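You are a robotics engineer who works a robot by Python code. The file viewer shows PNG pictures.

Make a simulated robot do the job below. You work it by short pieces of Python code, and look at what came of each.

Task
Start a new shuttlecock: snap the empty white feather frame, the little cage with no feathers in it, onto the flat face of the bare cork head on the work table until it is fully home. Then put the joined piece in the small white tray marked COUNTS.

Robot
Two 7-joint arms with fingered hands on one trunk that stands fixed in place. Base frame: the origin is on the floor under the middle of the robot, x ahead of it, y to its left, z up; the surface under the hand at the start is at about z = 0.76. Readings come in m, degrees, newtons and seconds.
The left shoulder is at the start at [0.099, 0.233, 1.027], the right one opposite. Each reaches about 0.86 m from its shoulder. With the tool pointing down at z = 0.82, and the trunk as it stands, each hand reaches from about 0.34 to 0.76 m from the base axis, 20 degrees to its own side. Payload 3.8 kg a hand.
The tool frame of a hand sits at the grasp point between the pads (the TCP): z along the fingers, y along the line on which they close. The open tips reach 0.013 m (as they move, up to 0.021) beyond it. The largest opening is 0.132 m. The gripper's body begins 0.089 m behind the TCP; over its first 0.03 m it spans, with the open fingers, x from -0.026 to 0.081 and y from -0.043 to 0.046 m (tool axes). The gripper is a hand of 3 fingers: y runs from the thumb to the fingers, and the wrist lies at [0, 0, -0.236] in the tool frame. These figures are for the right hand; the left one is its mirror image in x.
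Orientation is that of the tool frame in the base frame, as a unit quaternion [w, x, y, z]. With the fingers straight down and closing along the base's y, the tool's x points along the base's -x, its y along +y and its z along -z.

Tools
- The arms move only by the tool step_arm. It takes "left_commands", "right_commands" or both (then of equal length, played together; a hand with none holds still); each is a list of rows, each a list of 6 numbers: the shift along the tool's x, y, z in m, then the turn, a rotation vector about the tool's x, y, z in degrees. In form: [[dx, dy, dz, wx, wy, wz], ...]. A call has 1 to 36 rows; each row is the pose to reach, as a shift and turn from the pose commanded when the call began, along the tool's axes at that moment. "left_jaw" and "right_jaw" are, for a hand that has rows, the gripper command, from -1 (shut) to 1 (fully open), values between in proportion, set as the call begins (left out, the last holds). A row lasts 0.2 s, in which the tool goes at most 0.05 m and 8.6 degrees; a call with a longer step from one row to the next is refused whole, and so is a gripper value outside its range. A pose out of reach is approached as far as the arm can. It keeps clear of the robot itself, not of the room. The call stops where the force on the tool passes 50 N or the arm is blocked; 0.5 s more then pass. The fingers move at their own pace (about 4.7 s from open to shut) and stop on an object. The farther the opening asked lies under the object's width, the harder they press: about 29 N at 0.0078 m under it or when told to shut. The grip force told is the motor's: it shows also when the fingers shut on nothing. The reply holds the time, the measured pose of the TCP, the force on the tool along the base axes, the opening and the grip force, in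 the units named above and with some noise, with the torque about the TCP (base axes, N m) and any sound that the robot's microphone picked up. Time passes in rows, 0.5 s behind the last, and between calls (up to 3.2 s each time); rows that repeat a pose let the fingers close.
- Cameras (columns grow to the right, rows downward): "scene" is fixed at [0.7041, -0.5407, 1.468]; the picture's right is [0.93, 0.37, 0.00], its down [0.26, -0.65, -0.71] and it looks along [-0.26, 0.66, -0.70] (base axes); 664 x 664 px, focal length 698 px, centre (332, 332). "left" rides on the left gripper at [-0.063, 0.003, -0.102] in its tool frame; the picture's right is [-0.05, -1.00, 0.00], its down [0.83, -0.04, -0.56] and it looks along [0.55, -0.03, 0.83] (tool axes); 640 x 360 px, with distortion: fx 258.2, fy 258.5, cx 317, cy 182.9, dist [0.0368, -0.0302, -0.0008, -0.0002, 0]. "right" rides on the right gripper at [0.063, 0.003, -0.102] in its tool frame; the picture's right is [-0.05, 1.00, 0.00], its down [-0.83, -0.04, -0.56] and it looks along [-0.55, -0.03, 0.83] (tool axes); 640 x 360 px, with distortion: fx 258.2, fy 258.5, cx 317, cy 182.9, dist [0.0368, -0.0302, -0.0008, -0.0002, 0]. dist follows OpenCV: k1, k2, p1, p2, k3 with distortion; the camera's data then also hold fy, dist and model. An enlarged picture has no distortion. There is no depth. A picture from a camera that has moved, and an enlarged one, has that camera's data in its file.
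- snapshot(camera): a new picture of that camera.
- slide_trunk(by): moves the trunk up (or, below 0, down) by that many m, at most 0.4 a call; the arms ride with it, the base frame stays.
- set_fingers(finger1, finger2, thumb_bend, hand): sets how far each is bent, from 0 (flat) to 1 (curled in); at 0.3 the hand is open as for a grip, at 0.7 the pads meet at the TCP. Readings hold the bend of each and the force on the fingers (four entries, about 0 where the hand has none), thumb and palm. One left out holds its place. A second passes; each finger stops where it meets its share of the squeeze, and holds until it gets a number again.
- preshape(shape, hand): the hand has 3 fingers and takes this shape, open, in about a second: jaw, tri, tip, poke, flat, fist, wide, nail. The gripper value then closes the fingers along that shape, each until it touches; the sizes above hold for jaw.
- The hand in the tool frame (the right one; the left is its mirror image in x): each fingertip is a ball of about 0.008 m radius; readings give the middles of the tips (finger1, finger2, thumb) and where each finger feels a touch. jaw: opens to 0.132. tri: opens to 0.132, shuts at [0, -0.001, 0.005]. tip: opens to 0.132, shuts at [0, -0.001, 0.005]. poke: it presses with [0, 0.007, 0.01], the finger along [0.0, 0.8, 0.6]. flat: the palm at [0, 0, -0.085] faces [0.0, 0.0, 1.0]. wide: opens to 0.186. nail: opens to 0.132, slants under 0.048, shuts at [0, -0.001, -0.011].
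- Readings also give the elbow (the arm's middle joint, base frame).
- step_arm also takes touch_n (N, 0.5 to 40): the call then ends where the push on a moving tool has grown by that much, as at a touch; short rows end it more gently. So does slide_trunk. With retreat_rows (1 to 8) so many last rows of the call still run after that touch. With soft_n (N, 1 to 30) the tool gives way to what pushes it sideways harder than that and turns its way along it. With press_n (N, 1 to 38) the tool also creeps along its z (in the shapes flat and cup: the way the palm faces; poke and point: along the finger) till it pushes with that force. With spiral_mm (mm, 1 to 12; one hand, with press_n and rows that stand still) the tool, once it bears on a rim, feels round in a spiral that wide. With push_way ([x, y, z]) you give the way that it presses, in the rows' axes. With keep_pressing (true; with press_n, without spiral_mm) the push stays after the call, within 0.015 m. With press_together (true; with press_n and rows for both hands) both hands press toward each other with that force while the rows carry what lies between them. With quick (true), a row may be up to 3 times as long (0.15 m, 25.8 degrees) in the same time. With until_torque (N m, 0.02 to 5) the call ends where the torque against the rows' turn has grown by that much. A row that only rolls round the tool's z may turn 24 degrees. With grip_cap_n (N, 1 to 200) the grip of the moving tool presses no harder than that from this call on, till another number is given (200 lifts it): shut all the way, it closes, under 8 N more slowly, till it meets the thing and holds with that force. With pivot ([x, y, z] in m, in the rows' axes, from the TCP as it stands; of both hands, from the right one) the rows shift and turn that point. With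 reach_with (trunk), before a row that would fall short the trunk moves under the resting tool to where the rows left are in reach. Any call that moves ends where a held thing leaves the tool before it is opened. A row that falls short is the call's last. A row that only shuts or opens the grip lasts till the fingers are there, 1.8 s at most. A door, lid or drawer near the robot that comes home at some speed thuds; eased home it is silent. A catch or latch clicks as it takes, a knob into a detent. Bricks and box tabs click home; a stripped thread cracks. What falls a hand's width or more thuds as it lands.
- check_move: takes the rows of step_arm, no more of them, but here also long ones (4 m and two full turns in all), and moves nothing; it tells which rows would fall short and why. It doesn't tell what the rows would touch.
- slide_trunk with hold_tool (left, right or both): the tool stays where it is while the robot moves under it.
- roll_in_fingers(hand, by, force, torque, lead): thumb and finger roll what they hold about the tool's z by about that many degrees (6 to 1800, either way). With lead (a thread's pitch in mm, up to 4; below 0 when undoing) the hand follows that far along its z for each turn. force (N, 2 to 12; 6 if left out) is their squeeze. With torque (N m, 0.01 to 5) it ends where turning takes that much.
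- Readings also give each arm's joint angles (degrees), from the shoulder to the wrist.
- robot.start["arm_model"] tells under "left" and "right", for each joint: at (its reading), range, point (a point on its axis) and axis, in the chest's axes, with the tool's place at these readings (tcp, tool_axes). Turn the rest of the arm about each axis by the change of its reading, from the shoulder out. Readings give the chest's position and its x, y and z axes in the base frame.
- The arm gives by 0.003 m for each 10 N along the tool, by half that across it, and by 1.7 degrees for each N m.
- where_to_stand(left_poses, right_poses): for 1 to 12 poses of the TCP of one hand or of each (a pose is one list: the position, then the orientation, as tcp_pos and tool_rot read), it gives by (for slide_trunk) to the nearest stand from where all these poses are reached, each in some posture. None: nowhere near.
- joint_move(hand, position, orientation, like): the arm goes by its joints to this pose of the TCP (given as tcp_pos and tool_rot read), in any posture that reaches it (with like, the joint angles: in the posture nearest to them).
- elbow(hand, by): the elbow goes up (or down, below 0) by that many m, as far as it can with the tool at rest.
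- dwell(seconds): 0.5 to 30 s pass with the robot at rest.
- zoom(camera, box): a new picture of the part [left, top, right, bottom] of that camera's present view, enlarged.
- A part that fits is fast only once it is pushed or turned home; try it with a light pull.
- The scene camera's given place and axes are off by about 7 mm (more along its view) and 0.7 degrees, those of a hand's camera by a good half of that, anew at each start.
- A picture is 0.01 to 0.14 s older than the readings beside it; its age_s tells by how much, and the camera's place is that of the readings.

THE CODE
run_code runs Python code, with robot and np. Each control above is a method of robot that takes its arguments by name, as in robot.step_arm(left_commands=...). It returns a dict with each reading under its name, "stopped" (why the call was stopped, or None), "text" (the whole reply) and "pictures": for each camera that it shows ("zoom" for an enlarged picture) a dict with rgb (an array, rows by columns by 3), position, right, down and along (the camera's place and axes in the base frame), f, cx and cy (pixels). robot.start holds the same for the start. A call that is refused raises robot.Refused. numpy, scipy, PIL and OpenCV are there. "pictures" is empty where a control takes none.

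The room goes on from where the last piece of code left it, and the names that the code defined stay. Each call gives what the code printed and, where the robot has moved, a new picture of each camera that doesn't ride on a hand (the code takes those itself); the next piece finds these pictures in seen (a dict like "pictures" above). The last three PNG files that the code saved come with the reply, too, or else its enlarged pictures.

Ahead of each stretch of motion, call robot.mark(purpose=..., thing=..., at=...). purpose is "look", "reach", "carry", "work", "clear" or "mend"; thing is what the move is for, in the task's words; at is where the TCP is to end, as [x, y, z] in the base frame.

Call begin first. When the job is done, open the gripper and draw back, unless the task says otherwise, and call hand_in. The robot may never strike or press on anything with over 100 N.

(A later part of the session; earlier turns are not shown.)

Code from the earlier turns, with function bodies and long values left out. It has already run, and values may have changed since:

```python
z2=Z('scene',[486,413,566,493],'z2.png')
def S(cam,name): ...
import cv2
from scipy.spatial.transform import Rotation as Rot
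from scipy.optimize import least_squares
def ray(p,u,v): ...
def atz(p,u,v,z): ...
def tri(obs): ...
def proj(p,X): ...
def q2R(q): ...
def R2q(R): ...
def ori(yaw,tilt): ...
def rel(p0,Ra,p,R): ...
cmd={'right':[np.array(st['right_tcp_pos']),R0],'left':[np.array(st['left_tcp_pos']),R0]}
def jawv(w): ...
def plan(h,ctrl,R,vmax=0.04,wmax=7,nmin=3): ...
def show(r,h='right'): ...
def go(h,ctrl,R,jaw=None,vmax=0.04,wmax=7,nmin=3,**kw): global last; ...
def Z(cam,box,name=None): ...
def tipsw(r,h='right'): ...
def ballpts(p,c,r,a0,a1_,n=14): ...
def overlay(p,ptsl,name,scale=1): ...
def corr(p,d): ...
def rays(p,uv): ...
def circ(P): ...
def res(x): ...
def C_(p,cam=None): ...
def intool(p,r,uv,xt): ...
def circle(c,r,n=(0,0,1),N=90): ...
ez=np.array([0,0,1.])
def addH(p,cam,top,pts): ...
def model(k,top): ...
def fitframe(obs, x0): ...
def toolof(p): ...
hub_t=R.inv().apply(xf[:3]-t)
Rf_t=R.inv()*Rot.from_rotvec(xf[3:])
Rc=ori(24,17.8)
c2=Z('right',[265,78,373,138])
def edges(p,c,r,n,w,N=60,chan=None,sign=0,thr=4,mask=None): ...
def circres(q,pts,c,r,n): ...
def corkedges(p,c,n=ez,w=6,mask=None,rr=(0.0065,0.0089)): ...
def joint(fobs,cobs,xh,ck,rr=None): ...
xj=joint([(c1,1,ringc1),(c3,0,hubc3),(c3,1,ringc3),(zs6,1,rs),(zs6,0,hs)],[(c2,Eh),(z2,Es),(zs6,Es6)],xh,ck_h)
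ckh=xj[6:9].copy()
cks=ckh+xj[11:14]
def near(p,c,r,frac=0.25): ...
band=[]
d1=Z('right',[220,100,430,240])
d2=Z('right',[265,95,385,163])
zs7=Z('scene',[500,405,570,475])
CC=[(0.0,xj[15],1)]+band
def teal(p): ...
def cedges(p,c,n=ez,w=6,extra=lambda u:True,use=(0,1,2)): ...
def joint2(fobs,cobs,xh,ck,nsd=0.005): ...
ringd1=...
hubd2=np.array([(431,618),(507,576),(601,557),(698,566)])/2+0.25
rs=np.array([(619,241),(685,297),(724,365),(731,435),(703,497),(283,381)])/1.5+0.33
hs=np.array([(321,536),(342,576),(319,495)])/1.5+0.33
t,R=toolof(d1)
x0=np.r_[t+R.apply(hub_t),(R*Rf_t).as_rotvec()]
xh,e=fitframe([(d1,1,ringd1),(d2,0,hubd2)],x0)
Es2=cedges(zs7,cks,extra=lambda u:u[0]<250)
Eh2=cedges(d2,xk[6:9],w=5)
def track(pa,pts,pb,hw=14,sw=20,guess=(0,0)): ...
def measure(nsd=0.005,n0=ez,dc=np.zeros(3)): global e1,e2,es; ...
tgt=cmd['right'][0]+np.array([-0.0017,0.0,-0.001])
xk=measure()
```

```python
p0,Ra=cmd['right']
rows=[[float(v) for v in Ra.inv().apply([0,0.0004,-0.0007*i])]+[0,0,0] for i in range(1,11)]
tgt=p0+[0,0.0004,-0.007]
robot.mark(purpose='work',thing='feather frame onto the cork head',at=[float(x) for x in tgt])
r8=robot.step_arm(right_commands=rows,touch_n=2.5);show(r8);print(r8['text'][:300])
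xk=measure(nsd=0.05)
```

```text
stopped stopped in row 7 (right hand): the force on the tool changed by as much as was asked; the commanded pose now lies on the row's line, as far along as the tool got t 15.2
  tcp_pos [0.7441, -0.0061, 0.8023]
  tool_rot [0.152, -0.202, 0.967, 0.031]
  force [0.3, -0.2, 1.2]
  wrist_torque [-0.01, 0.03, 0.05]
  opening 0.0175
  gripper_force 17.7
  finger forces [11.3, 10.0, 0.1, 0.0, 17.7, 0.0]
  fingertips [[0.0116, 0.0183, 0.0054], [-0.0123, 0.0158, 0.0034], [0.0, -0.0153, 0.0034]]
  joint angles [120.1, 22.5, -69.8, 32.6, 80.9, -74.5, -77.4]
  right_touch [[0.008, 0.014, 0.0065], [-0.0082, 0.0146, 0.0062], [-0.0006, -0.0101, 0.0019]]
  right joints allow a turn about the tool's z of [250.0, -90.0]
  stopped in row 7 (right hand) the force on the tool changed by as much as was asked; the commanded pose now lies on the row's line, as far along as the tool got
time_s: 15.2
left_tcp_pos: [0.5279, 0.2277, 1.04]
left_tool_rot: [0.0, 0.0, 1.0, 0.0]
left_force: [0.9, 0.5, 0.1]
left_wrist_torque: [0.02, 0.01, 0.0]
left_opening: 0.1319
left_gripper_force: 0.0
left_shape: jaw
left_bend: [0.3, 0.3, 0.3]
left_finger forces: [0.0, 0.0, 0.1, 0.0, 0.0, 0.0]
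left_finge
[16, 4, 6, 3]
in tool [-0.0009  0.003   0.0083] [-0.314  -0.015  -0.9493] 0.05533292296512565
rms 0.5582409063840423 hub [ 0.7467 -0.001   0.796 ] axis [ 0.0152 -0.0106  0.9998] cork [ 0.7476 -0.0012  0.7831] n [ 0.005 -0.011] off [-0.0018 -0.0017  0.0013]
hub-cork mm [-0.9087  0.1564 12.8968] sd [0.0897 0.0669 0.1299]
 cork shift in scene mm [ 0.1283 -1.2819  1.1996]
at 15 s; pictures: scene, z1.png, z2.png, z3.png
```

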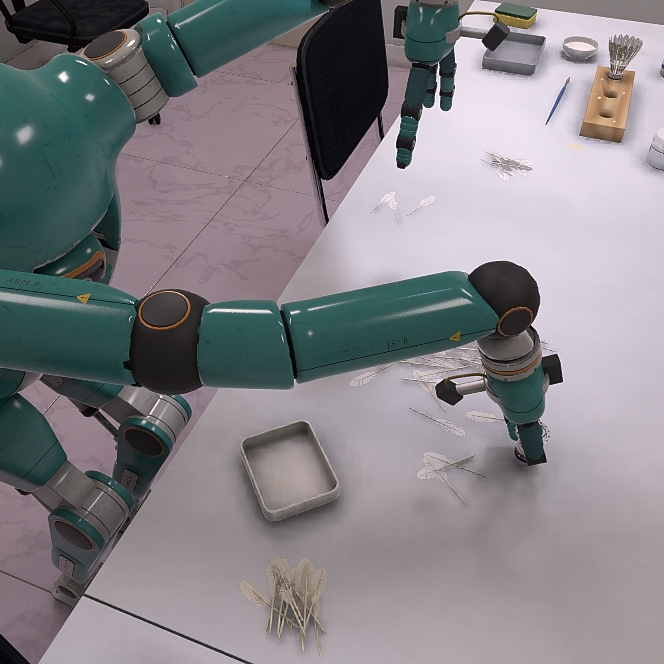

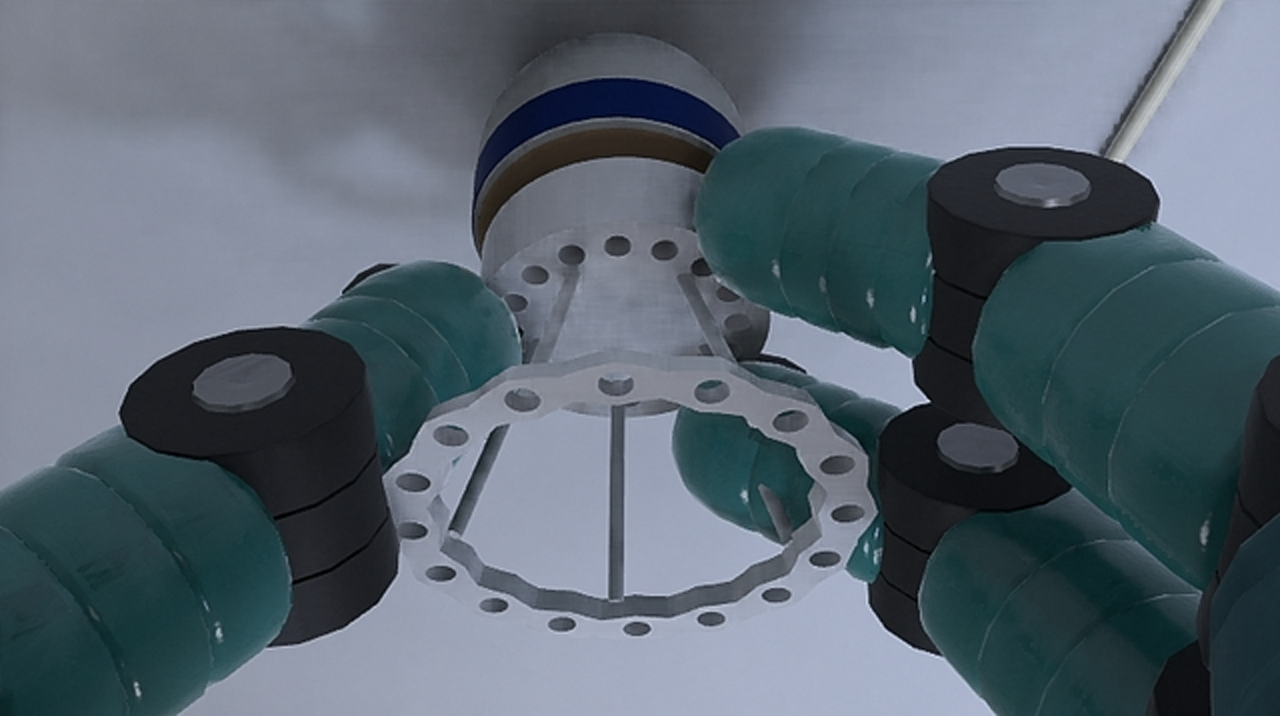

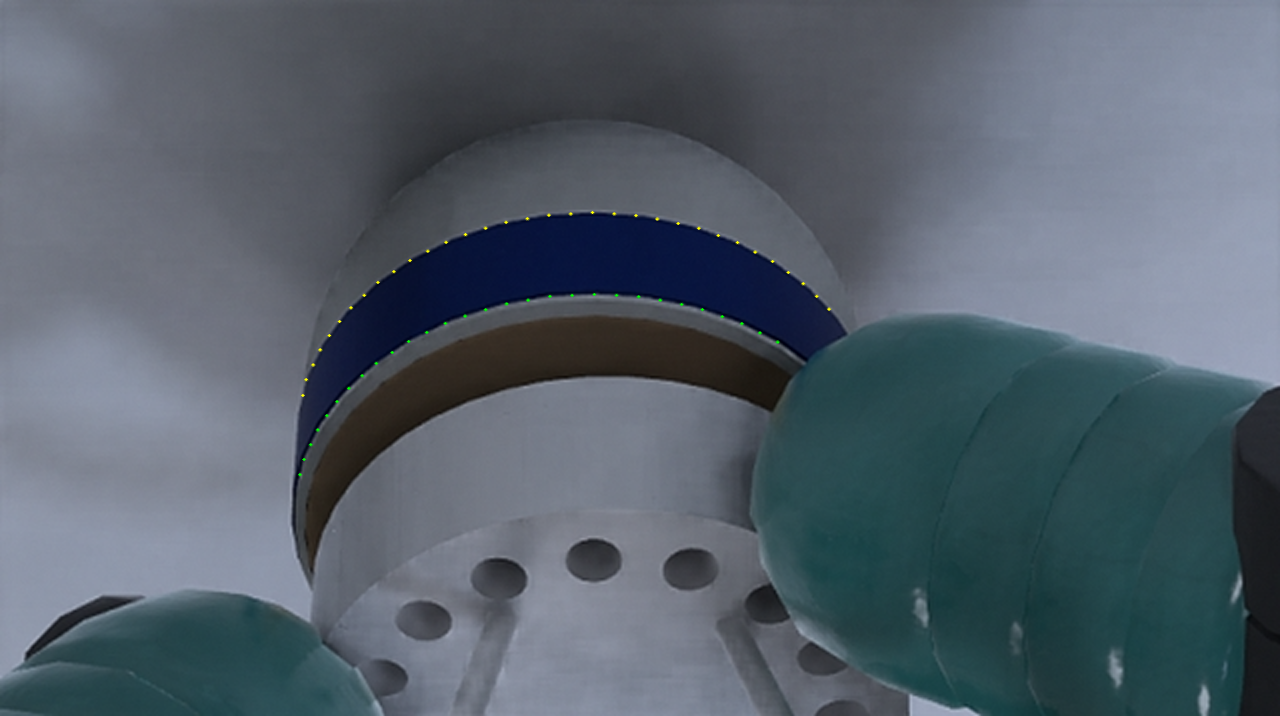

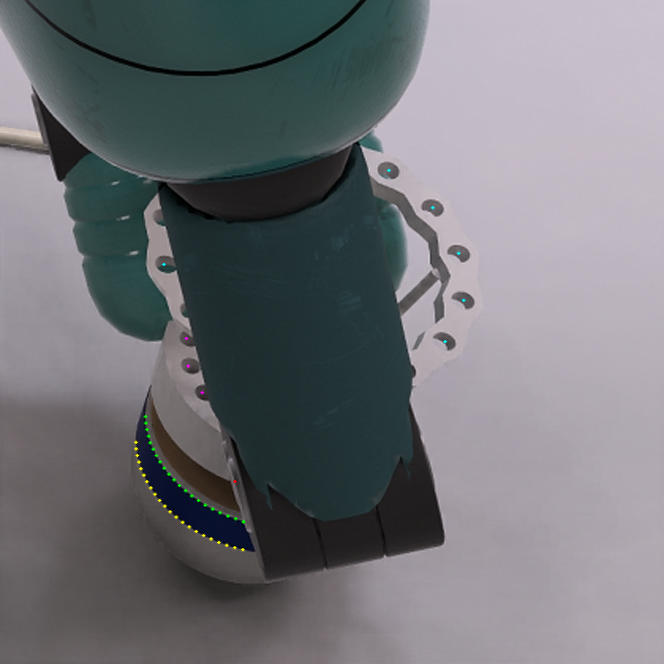

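```python
def W(*vs): return [[float(a) for a in Rc.inv().apply(np.array(v)/1000)]+[0,0,0] for v in vs]
def here(r): return np.array(r['right_tcp_pos'])
robot.mark(purpose='work',thing='feather frame onto the cork head',at=[float(x) for x in here(r8)+[0.001,-0.0003,0.0007]])
r9=robot.step_arm(right_commands=W((0.2,0,0.7),(0.9,-0.3,0.7)));show(r9)
xk=measure(nsd=0.05)
```

```text
stopped None t 15.9
  tcp_pos [0.7445, -0.0047, 0.802]
  tool_rot [0.152, -0.204, 0.967, 0.031]
  force [-0.2, 0.8, 0.4]
  wrist_torque [0.03, 0.0, 0.0]
  opening 0.0175
  gripper_force 17.8
  finger forces [11.3, 9.8, 0.1, 0.0, 17.6, 0.0]
  fingertips [[0.0116, 0.0183, 0.0054], [-0.0123, 0.0158, 0.0034], [0.0, -0.0153, 0.0034]]
  joint angles [120.3, 22.1, -69.7, 31.7, 81.0, -74.5, -77.9]
  right_touch [[0.0083, 0.0137, 0.0064], [-0.0076, 0.0149, 0.0055], [0.0003, -0.0115, 0.0026]]
  right joints allow a turn about the tool's z of [250.0, -90.0]
[16, 4, 6, 3]
in tool [-0.0008  0.003   0.0082] [-0.317  -0.0156 -0.9483] 0.05262662324892192
rms 0.5804572513047334 hub [ 0.748  -0.0015  0.7969] axis [ 0.0188 -0.0097  0.9998] cork [ 0.7487 -0.0017  0.7838] n [0.0248 0.0006] off [-0.0023 -0.0011  0.0008]
hub-cork mm [-0.7073  0.2263 13.0322] sd [0.082  0.0647 0.1276]
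 cork shift in scene mm [ 0.6448 -1.1704  1.4947]
at 16 s; pictures: scene, z1.png, z2.png, z3.png
```

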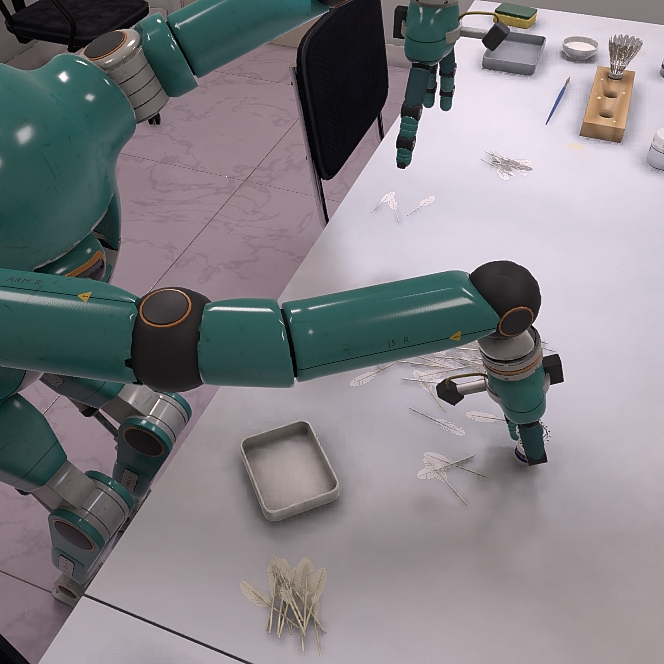

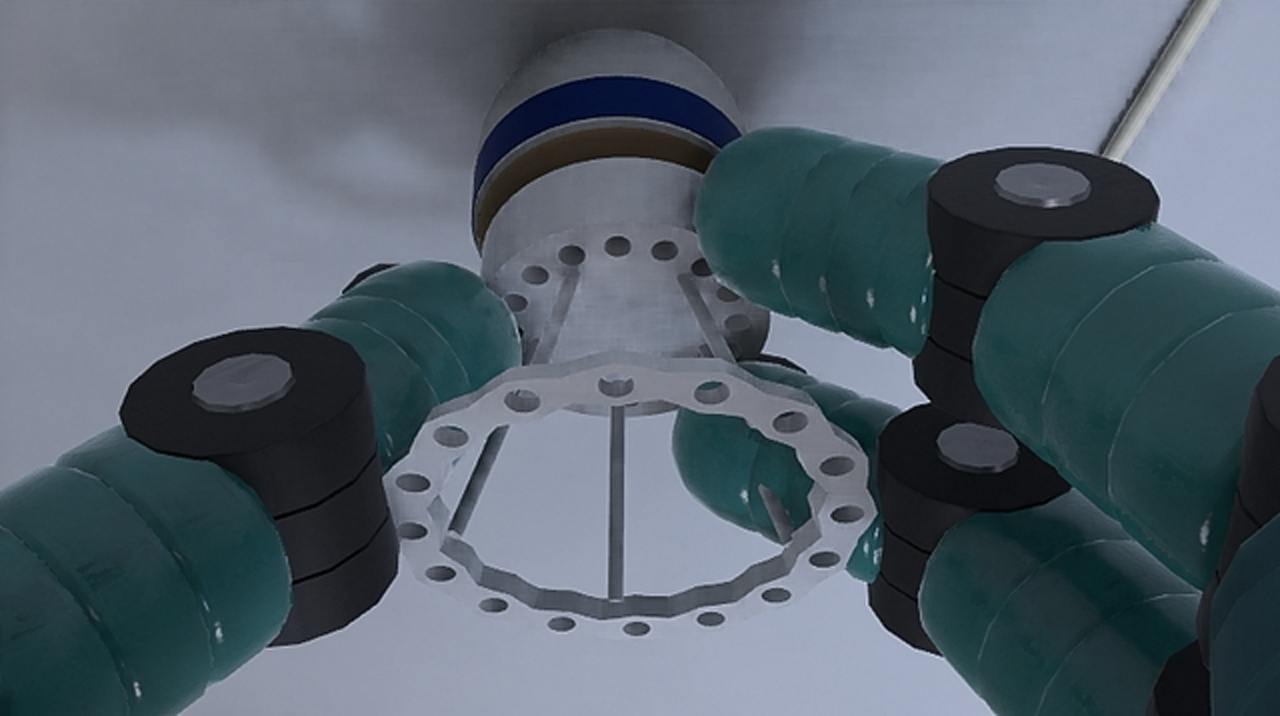

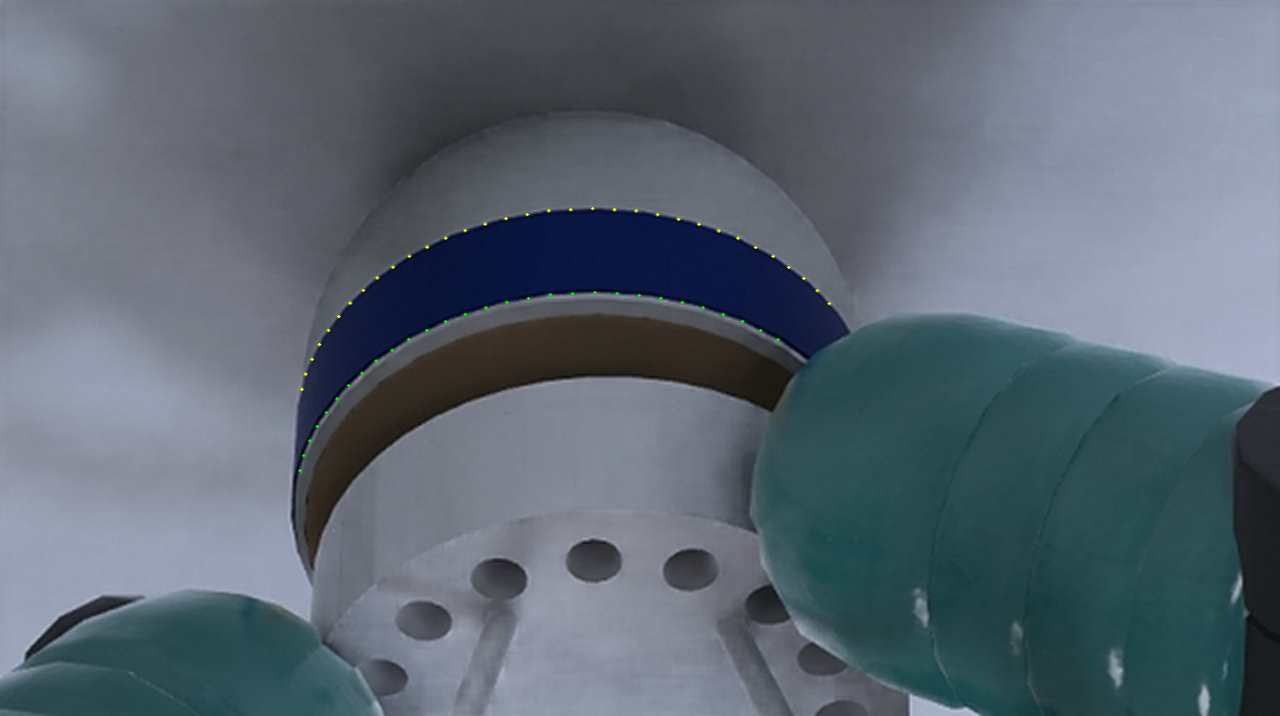

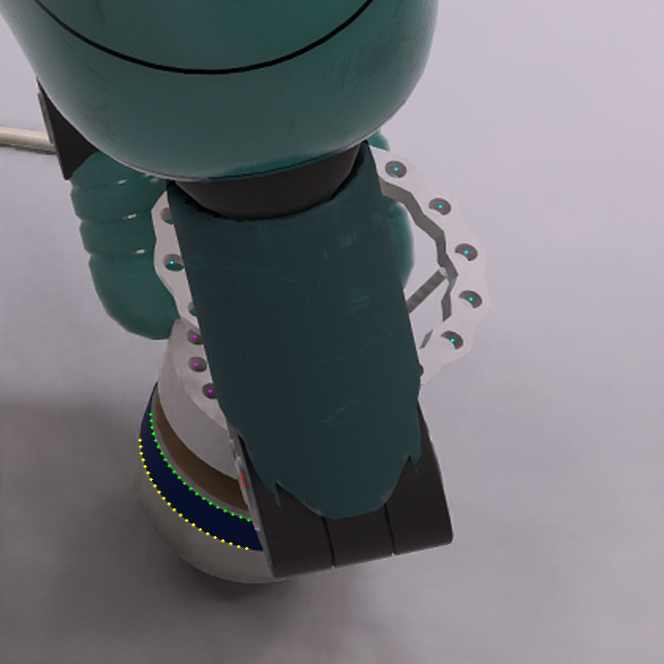

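```python
robot.mark(purpose='work',thing='feather frame onto the cork head',at=[float(x) for x in here(r9)+[0.0003,-0.0002,0.001]])
r10=robot.step_arm(right_commands=W((0,0,1.0),(0.3,-0.2,1.0)));show(r10)
xk=measure(nsd=0.05)
```

```text
stopped None t 16.6
  tcp_pos [0.7465, -0.0067, 0.8049]
  tool_rot [0.153, -0.203, 0.967, 0.03]
  force [0.3, 0.0, -0.5]
  wrist_torque [0.01, -0.02, -0.01]
  opening 0.0175
  gripper_force 17.9
  finger forces [11.2, 9.9, 0.0, 0.0, 17.6, 0.1]
  fingertips [[0.0116, 0.0183, 0.0054], [-0.0123, 0.0158, 0.0034], [0.0, -0.0153, 0.0034]]
  joint angles [120.5, 21.8, -69.6, 30.7, 81.1, -74.5, -78.4]
  right_touch [[0.0083, 0.0138, 0.0062], [-0.0084, 0.015, 0.0053], [-0.0001, -0.0109, 0.0022]]
  right joints allow a turn about the tool's z of [250.0, -90.0]
[16, 4, 6, 3]
in tool [-0.0009  0.003   0.0083] [-0.3121 -0.0147 -0.9499] 0.05164218291011963
rms 0.5985389193417755 hub [ 0.7489 -0.0014  0.7966] axis [ 0.0104 -0.0106  0.9999] cork [ 0.7497 -0.0014  0.7817] n [ 0.0933 -0.0217] off [-0.002  -0.0043  0.0055]
hub-cork mm [-0.7794  0.0096 14.9821] sd [0.0797 0.0649 0.1361]
 cork shift in scene mm [ 1.9784 -4.0961  3.9465]
at 17 s; pictures: scene, z1.png, z2.png, z3.png
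```

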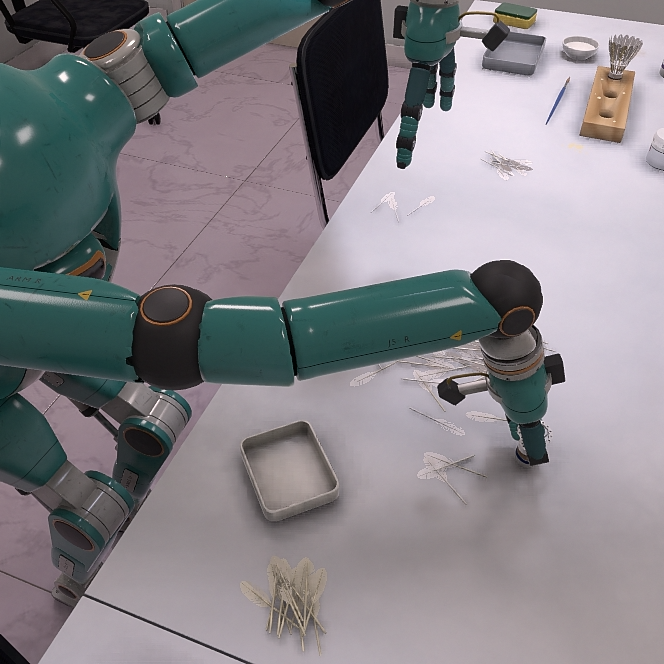

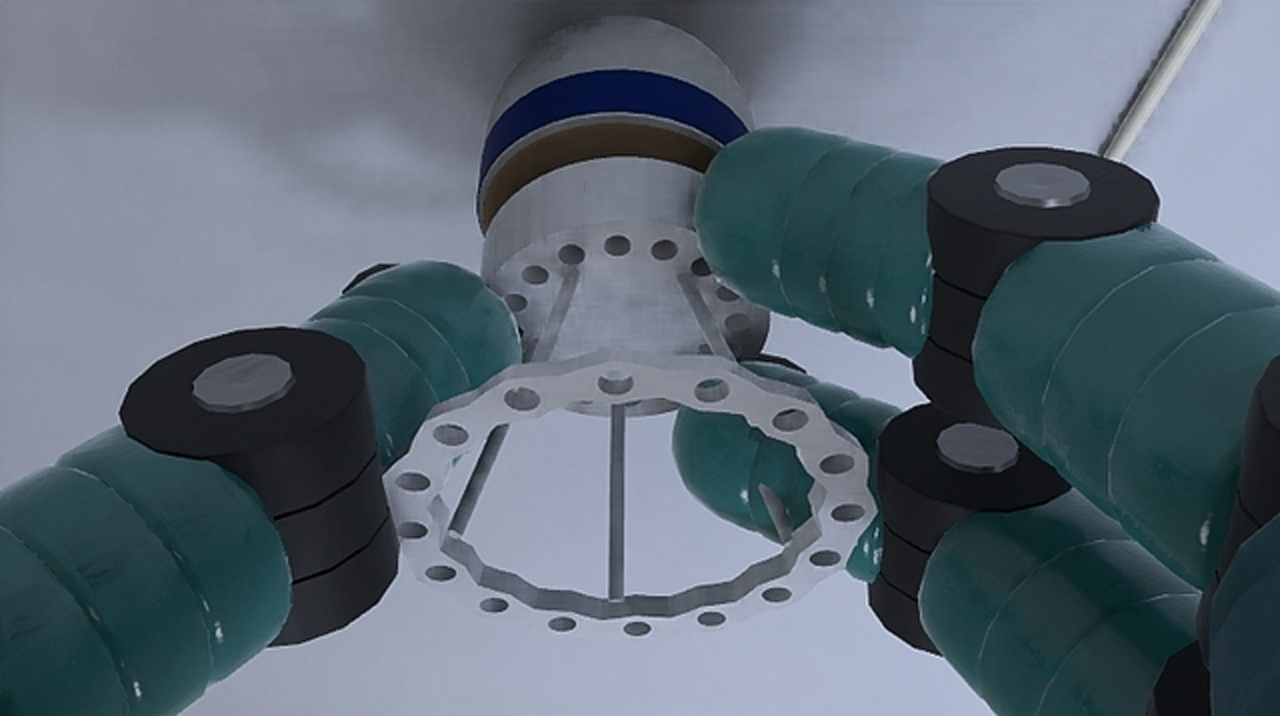

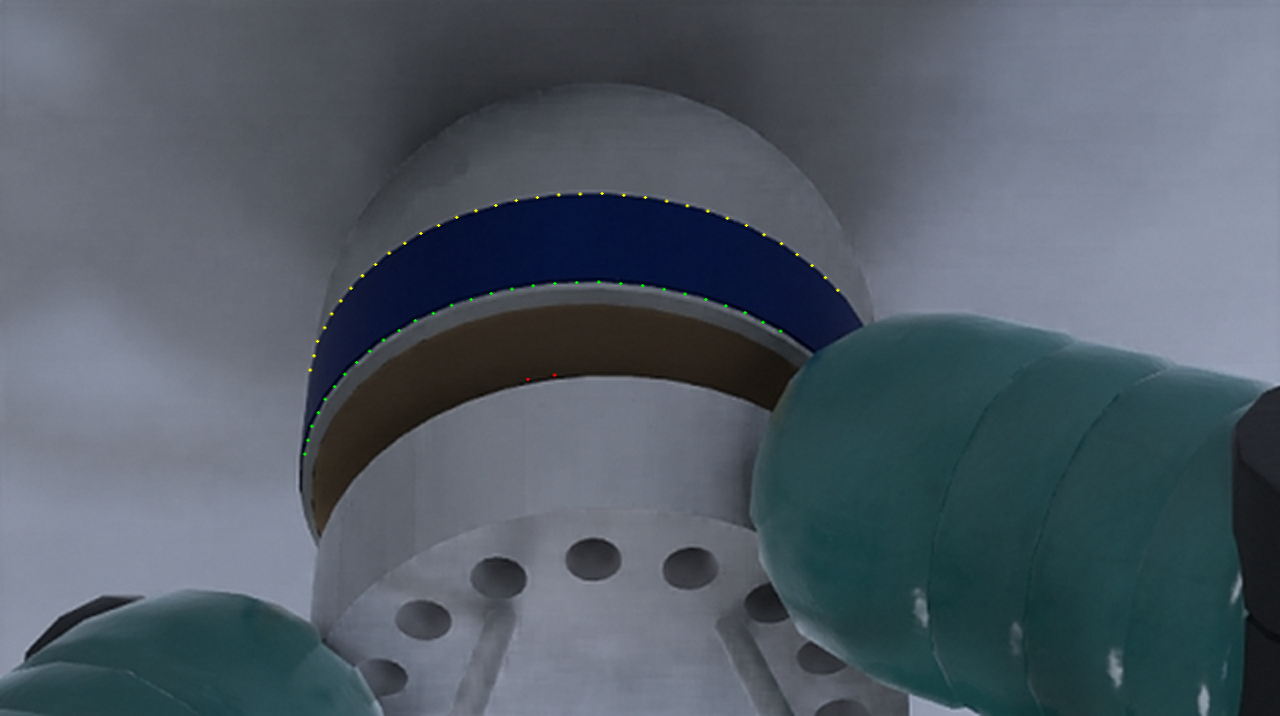

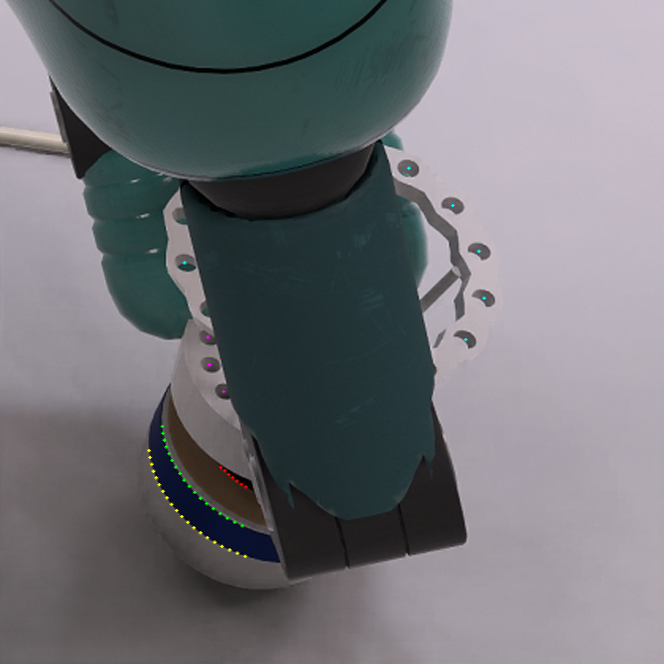

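```python
xk=measure(nsd=0.2);print(e1['age_s'],es['age_s'])
```

```text
[16, 4, 6, 3]
in tool [-0.0008  0.003   0.0083] [-0.3124 -0.0142 -0.9499] 0.05016738008969123
rms 0.3857261940513631 hub [ 0.7485 -0.0013  0.7967] axis [ 0.0127 -0.0092  0.9999] cork [ 0.749  -0.0023  0.7822] n [ 0.0815 -0.0503] off [-0.0014 -0.0014  0.0019]
hub-cork mm [-0.5607  1.023  14.5248] sd [0.0815 0.0615 0.1252]
 cork shift in scene mm [ 1.936  -2.0931  0.9462]
0.046 0.046
at 17 s; pictures: z1.png, z2.png, z3.png
```

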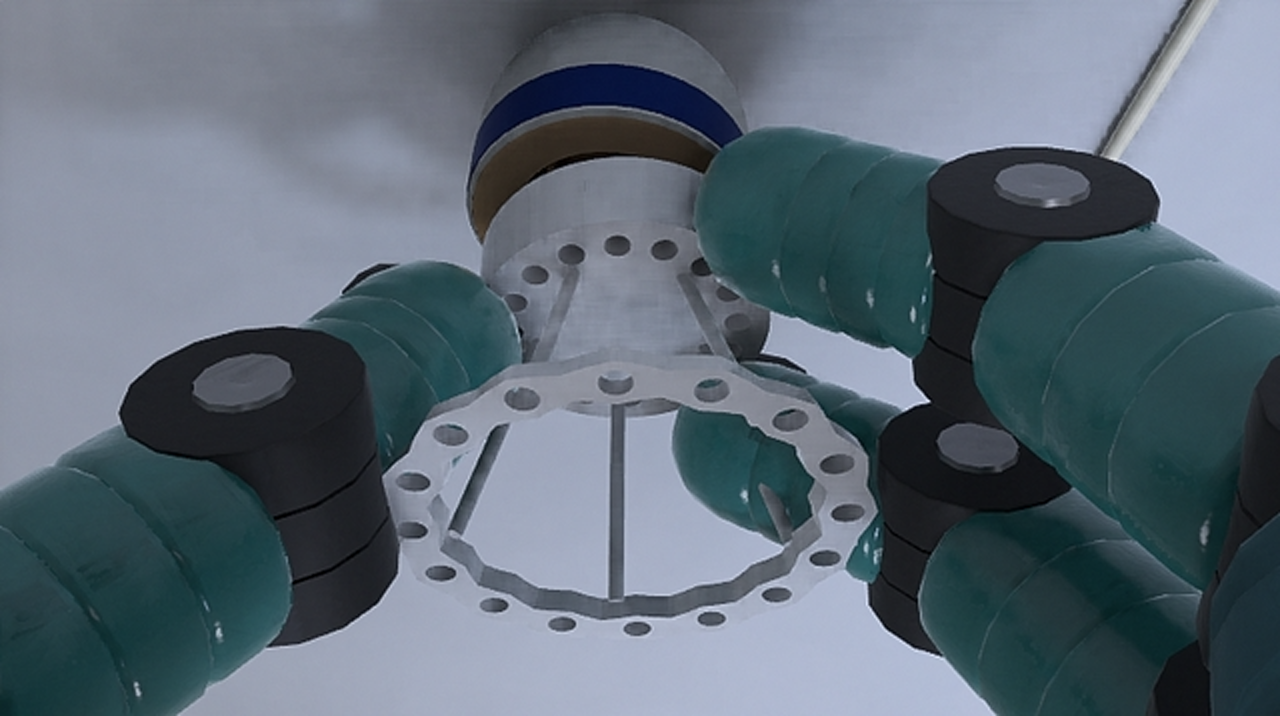

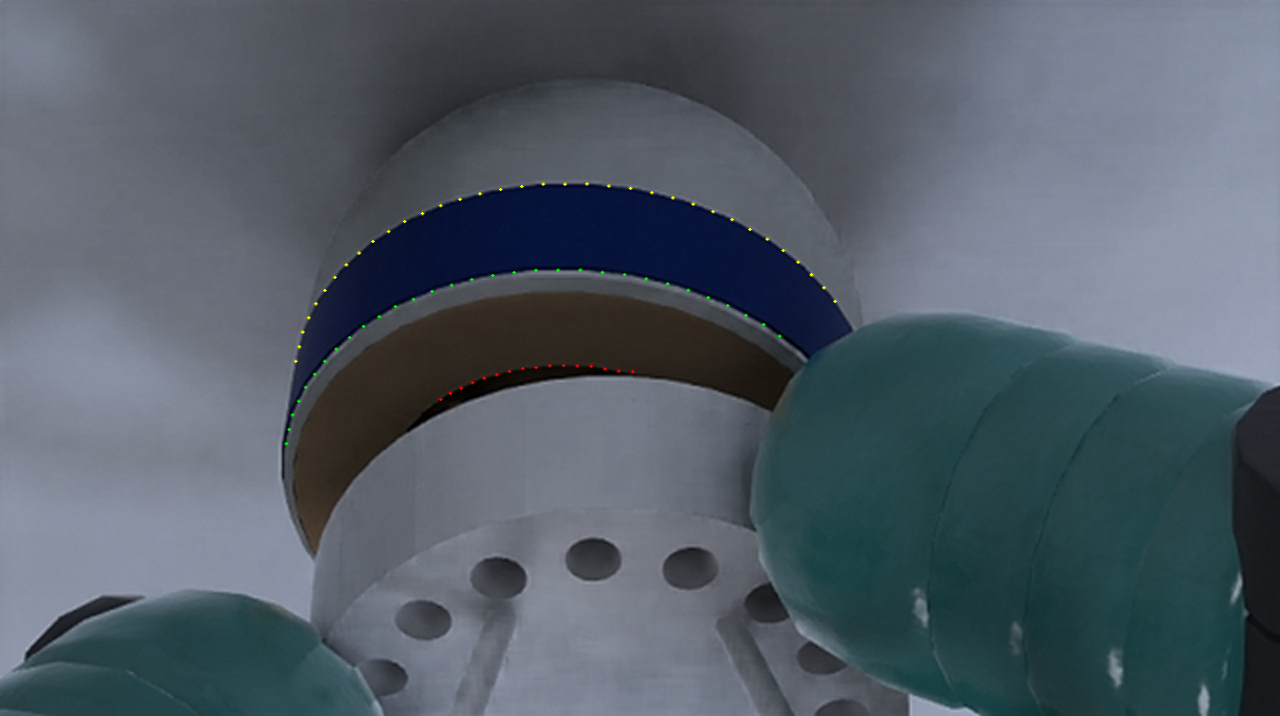

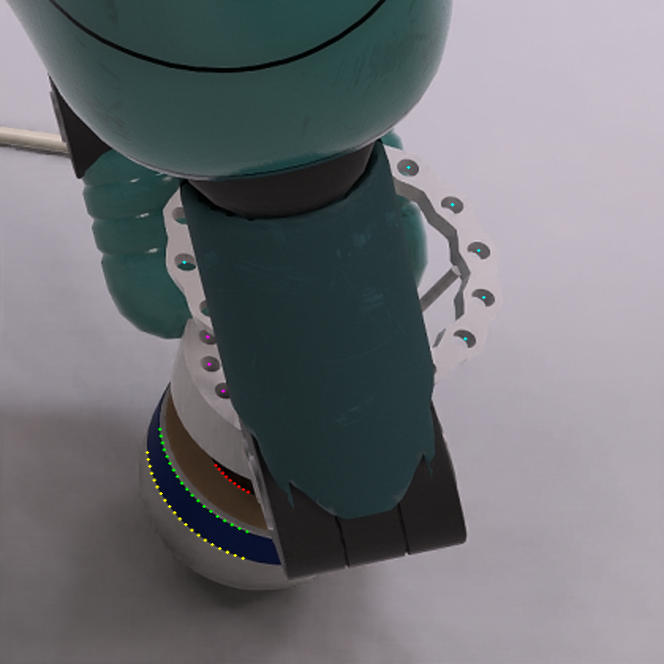

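```python
xk=measure(nsd=0.2,n0=np.array([0.08,-0.05,0.995]),dc=np.array([0.0019,-0.0013,0]))
import os
for f in ('z1.png','z3.png'): os.remove(f)
```

```text
[16, 4, 6, 3]
in tool [-0.0008  0.003   0.0083] [-0.3124 -0.0142 -0.9499] 0.050203306994162235
rms 0.38509440431231895 hub [ 0.7485 -0.0013  0.7967] axis [ 0.0127 -0.0092  0.9999] cork [ 0.749  -0.0023  0.7822] n [ 0.0815 -0.0502] off [-0.0014 -0.0014  0.0019]
hub-cork mm [-0.5602  1.0225 14.5254] sd [0.0814 0.0614 0.1251]
 cork shift in scene mm [ 1.935  -2.0991  0.9531]
at 17 s; pictures: z2.png
```

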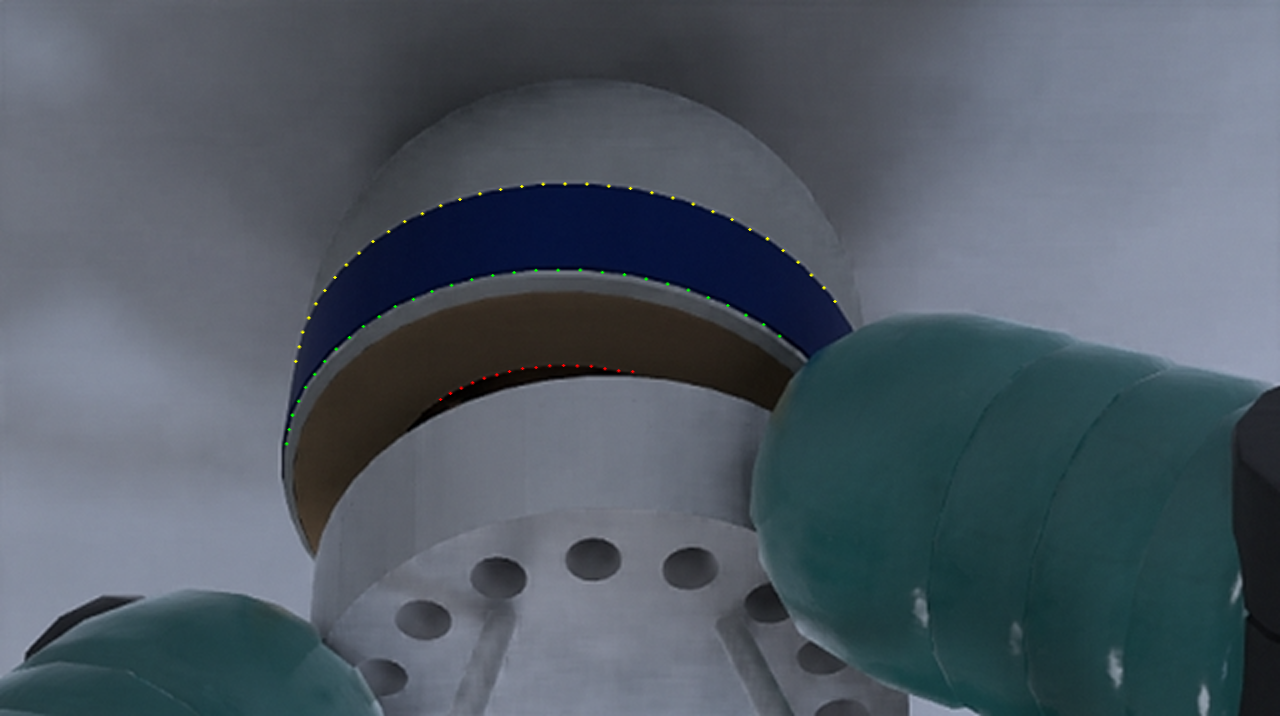

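```python
robot.mark(purpose='work',thing='feather frame onto the cork head',at=[float(x) for x in here(r10)+[0.0007,-0.0011,-0.0004]])
r11=robot.step_arm(right_commands=W((0.4,-0.6,0),(0.7,-1.1,-0.4)));show(r11)
def M(**k):
    global xk
    n=np.r_[xk[9:11],1];n/=np.linalg.norm(n)
    xk=measure(nsd=0.2,n0=k.get('n0',n),dc=k.get('dc',np.array([0.0019,-0.0013,0])))
    ax=Rot.from_rotvec(xk[3:6]).apply(ez);print('foot-groove mm',(xk[:3]-0.013*ax-xk[6:9])*1000);os.remove('z1.png')
M()
```

```text
stopped None t 17.5
  tcp_pos [0.7466, -0.0069, 0.8048]
  tool_rot [0.152, -0.203, 0.967, 0.031]
  force [-1.0, -0.2, -1.0]
  wrist_torque [0.01, 0.01, 0.0]
  opening 0.0175
  gripper_force 18.1
  finger forces [11.3, 10.0, 0.0, 0.0, 17.6, 0.0]
  fingertips [[0.0116, 0.0183, 0.0054], [-0.0123, 0.0158, 0.0034], [0.0, -0.0153, 0.0034]]
  joint angles [120.5, 21.8, -69.6, 30.7, 81.1, -74.5, -78.6]
  right_touch [[0.008, 0.0143, 0.0053], [-0.0081, 0.015, 0.0058], [0.0001, -0.0105, 0.002]]
  right joints allow a turn about the tool's z of [250.0, -90.0]
[16, 4, 6, 3]
in tool [-0.0008  0.003   0.0083] [-0.3124 -0.0142 -0.9499] 0.04997268138126779
rms 0.3714947414286763 hub [ 0.7488 -0.0019  0.7967] axis [ 0.0127 -0.0092  0.9999] cork [ 0.749  -0.0023  0.7822] n [ 0.0816 -0.0507] off [-0.0014 -0.0013  0.0018]
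hub-cork mm [-0.2856  0.3591 14.4671] sd [0.0802 0.0612 0.125 ]
 cork shift in scene mm [ 1.9337 -2.0148  0.8484]
foot-groove mm [-0.4512  0.4785  1.4687]
at 18 s; pictures: scene, z2.png, z3.png
```

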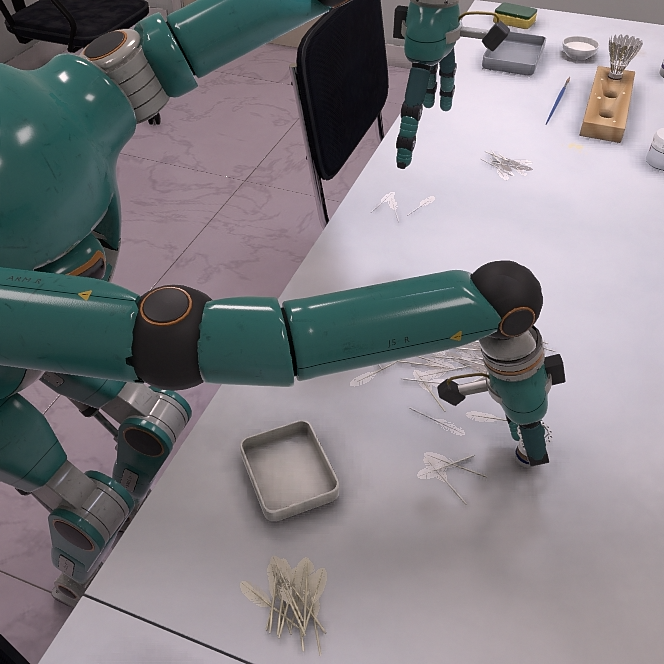

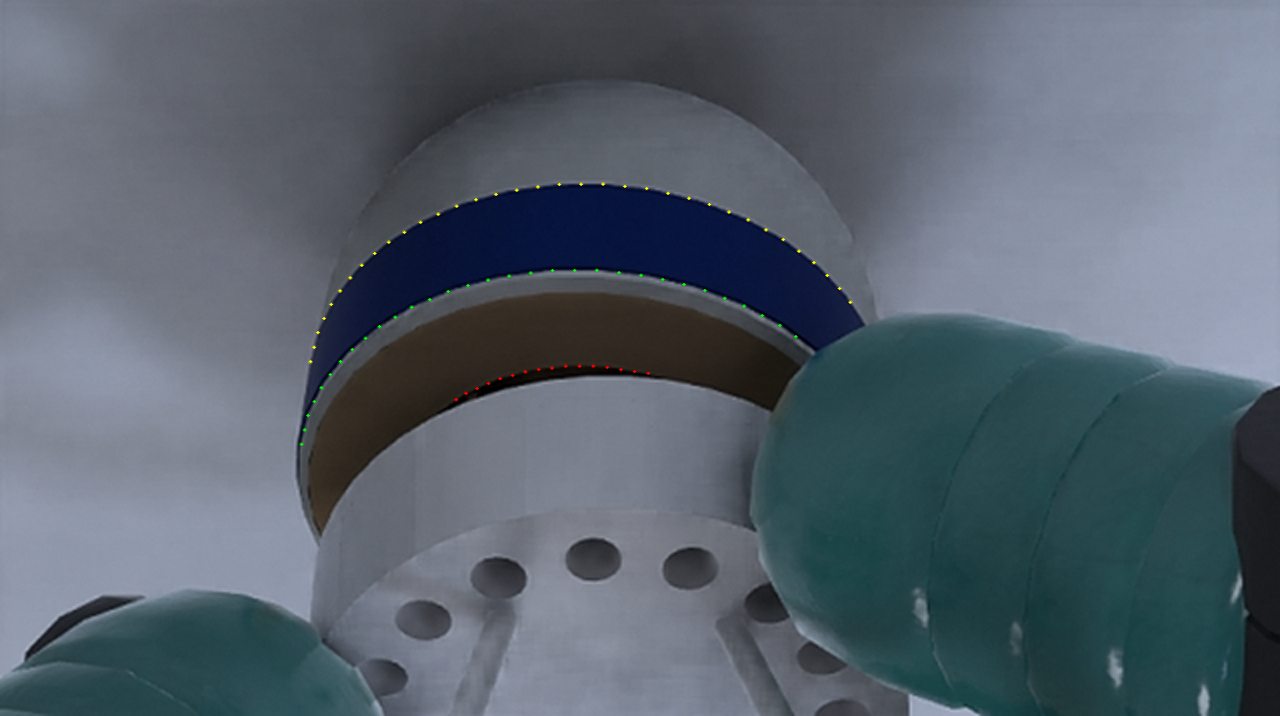

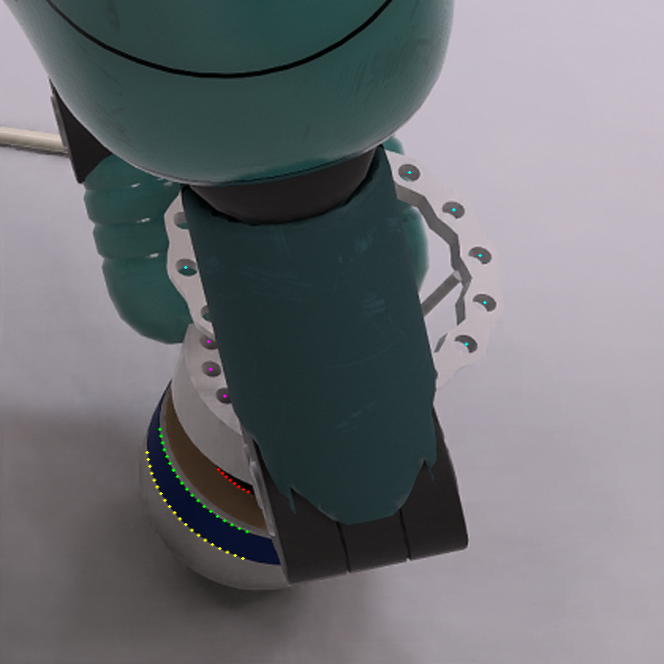

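```python
robot.mark(purpose='work',thing='feather frame onto the cork head',at=[float(x) for x in here(r11)+[0.0004,-0.0003,-0.0035]])
r12=robot.step_arm(right_commands=W((0.3,-0.25,-0.5),(0.4,-0.3,-1.0),(0.4,-0.3,-1.6),(0.4,-0.3,-2.2),(0.4,-0.3,-2.8),(0.4,-0.3,-3.4)));show(r12)
M()
```

```text
stopped None t 19.1
  tcp_pos [0.748, -0.0056, 0.801]
  tool_rot [0.152, -0.203, 0.967, 0.033]
  force [0.8, 0.1, 0.4]
  wrist_torque [0.0, 0.0, 0.02]
  opening 0.0175
  gripper_force 18.0
  finger forces [11.5, 10.2, 0.0, 0.0, 17.9, 0.0]
  fingertips [[0.0116, 0.0183, 0.0054], [-0.0123, 0.0158, 0.0034], [0.0, -0.0153, 0.0034]]
  joint angles [120.2, 21.5, -69.5, 30.2, 80.9, -74.2, -78.8]
  right_touch [[0.0086, 0.0137, 0.0064], [-0.0081, 0.0155, 0.0059], [0.0002, -0.0111, 0.0013]]
  right joints allow a turn about the tool's z of [250.0, -90.0]
[16, 4, 6, 3]
in tool [-0.0009  0.0029  0.0083] [-0.3142 -0.013  -0.9493] 0.060563711169647164
rms 0.6403060521693342 hub [ 0.7495 -0.0009  0.7932] axis [ 0.0145 -0.0087  0.9999] cork [ 0.7493 -0.0009  0.7827] n [ 0.0452 -0.0187] off [-0.0024 -0.0047  0.0041]
hub-cork mm [ 0.1407  0.0243 10.4385] sd [0.0841 0.0739 0.1363]
 cork shift in scene mm [ 1.2122 -3.911   3.6877]
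foot-groove mm [-0.0476  0.137  -2.5597]
at 19 s; pictures: scene, z2.png, z3.png
```

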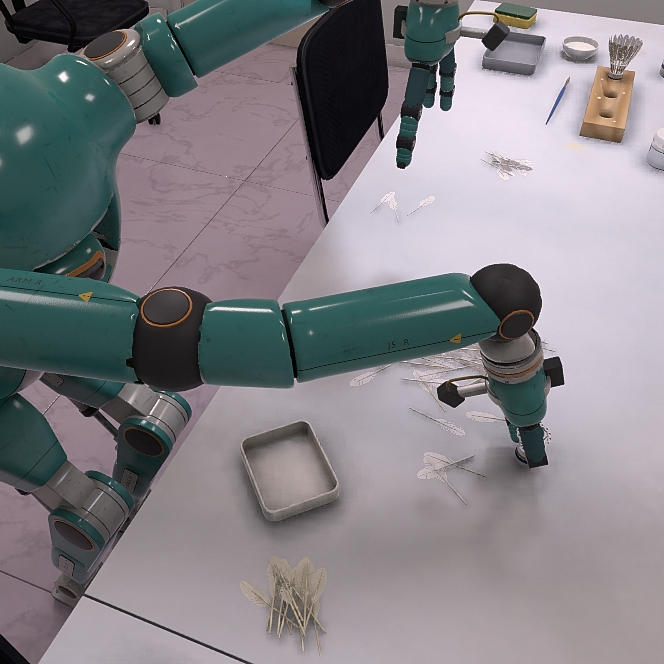

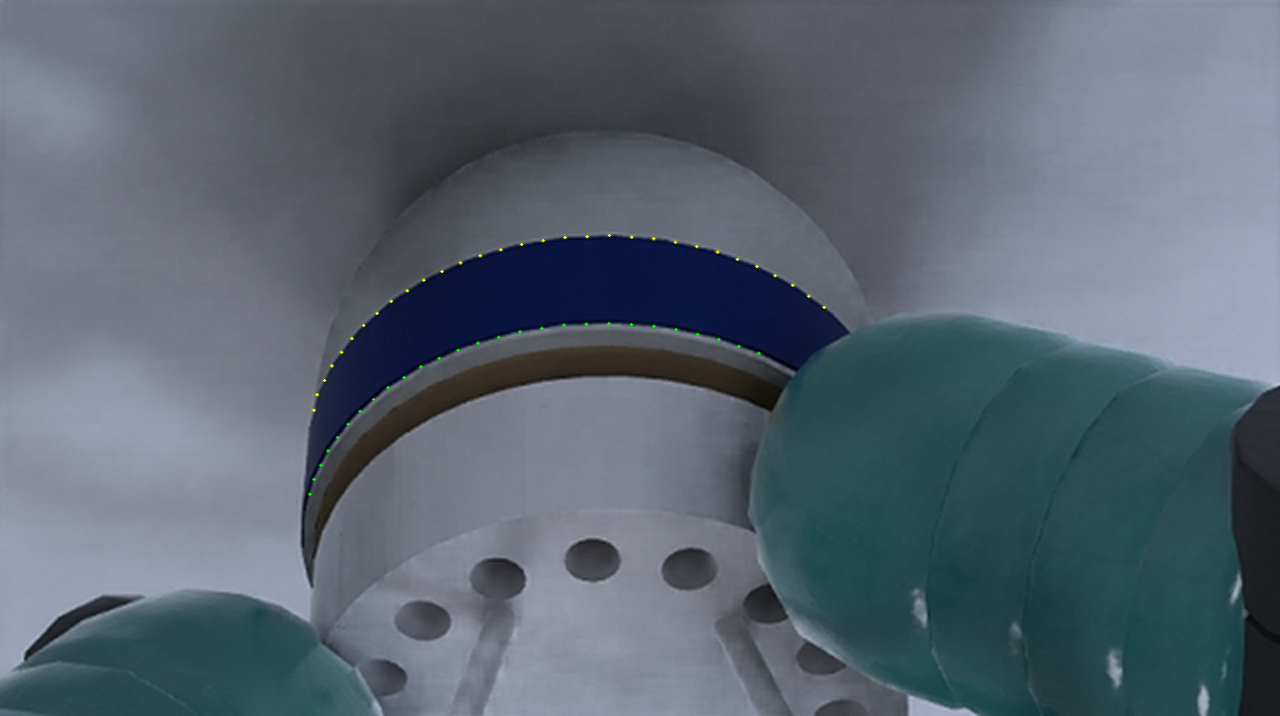

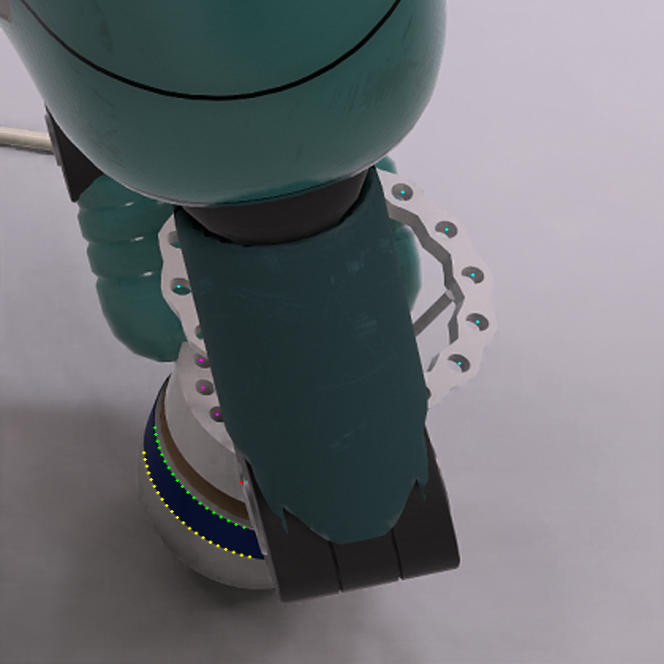

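```python
robot.mark(purpose='work',thing='feather frame onto the cork head',at=[float(x) for x in here(r12)+[0,0,-0.0025]])
pw=[float(a) for a in Rc.inv().apply([0,0,-1])]
r13=robot.step_arm(right_commands=[[0]*6]*8,press_n=14,push_way=pw);show(r13);print(r13['text'][-700:])
M(dc=np.array([0.0008,-0.0005,0]))
```

```text
stopped None t 21.1
  tcp_pos [0.7471, -0.0058, 0.7974]
  tool_rot [0.156, -0.202, 0.966, 0.032]
  force [-1.1, -0.1, 13.6]
  wrist_torque [0.01, 0.01, 0.02]
  opening 0.0182
  gripper_force 17.9
  finger forces [13.1, 12.6, 0.0, 0.1, 21.3, 0.0]
  fingertips [[0.0119, 0.0186, 0.0045], [-0.0124, 0.0147, 0.0041], [-0.0003, -0.015, 0.0034]]
  joint angles [119.6, 21.6, -69.3, 30.8, 80.4, -73.4, -78.5]
  left_mean force [-0.05, 0.0, -0.1]
  right_mean force [-0.44, -0.84, 10.69]
  right_touch [[0.0081, 0.0149, 0.0078], [-0.0081, 0.0151, 0.0068], [0.0009, -0.0102, 0.0046]]
  right joints allow a turn about the tool's z of [250.0, -90.0]
  heard snap
02]
right_opening: 0.0182
right_gripper_force: 17.9
right_shape: jaw
right_bend: [0.64, 0.66, 0.66]
right_finger forces: [13.1, 12.6, 0.0, 0.1, 21.3, 0.0]
right_fingertips: [[0.0119, 0.0186, 0.0045], [-0.0124, 0.0147, 0.0041], [-0.0003, -0.015, 0.0034]]
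right_touch: [[0.0081, 0.0149, 0.0078], [-0.0081, 0.0151, 0.0068], [0.0009, -0.0102, 0.0046]]
right_joint angles: [119.6, 21.6, -69.3, 30.8, 80.4, -73.4, -78.5]
right_elbow: [0.4183, -0.1801, 1.0166]
right joints allow a turn about the tool's z of: [250.0, -90.0]
trunk travel left (down, up): [-0.317, 0.164]
chest position: [0.0507, 0.0007, 1.0182]
chest axes: [[0.8537, 0.0, -0.5208], [0.0, 1.0, 0.0001], [0.5208, -0.0001, 0.8537]]
heard: snap
[15, 4, 5, 2]
in tool [-0.0009  0.0028  0.0074] [-0.3431 -0.006  -0.9393] 0.07297080633645352
rms 2.705415702255563 hub [ 0.75   -0.0025  0.7899] axis [0.0284 0.0069 0.9996] cork [ 0.7495 -0.0027  0.7822] n [0.0275 0.0126] off [-0.0019  0.0007  0.0006]
hub-cork mm [0.4939 0.2303 7.6866] sd [0.0998 0.0773 0.1333]
 cork shift in scene mm [ 1.894  -0.38   -0.3279]
foot-groove mm [ 0.1252  0.1412 -5.3078]
at 21 s; pictures: scene, z2.png, z3.png
```

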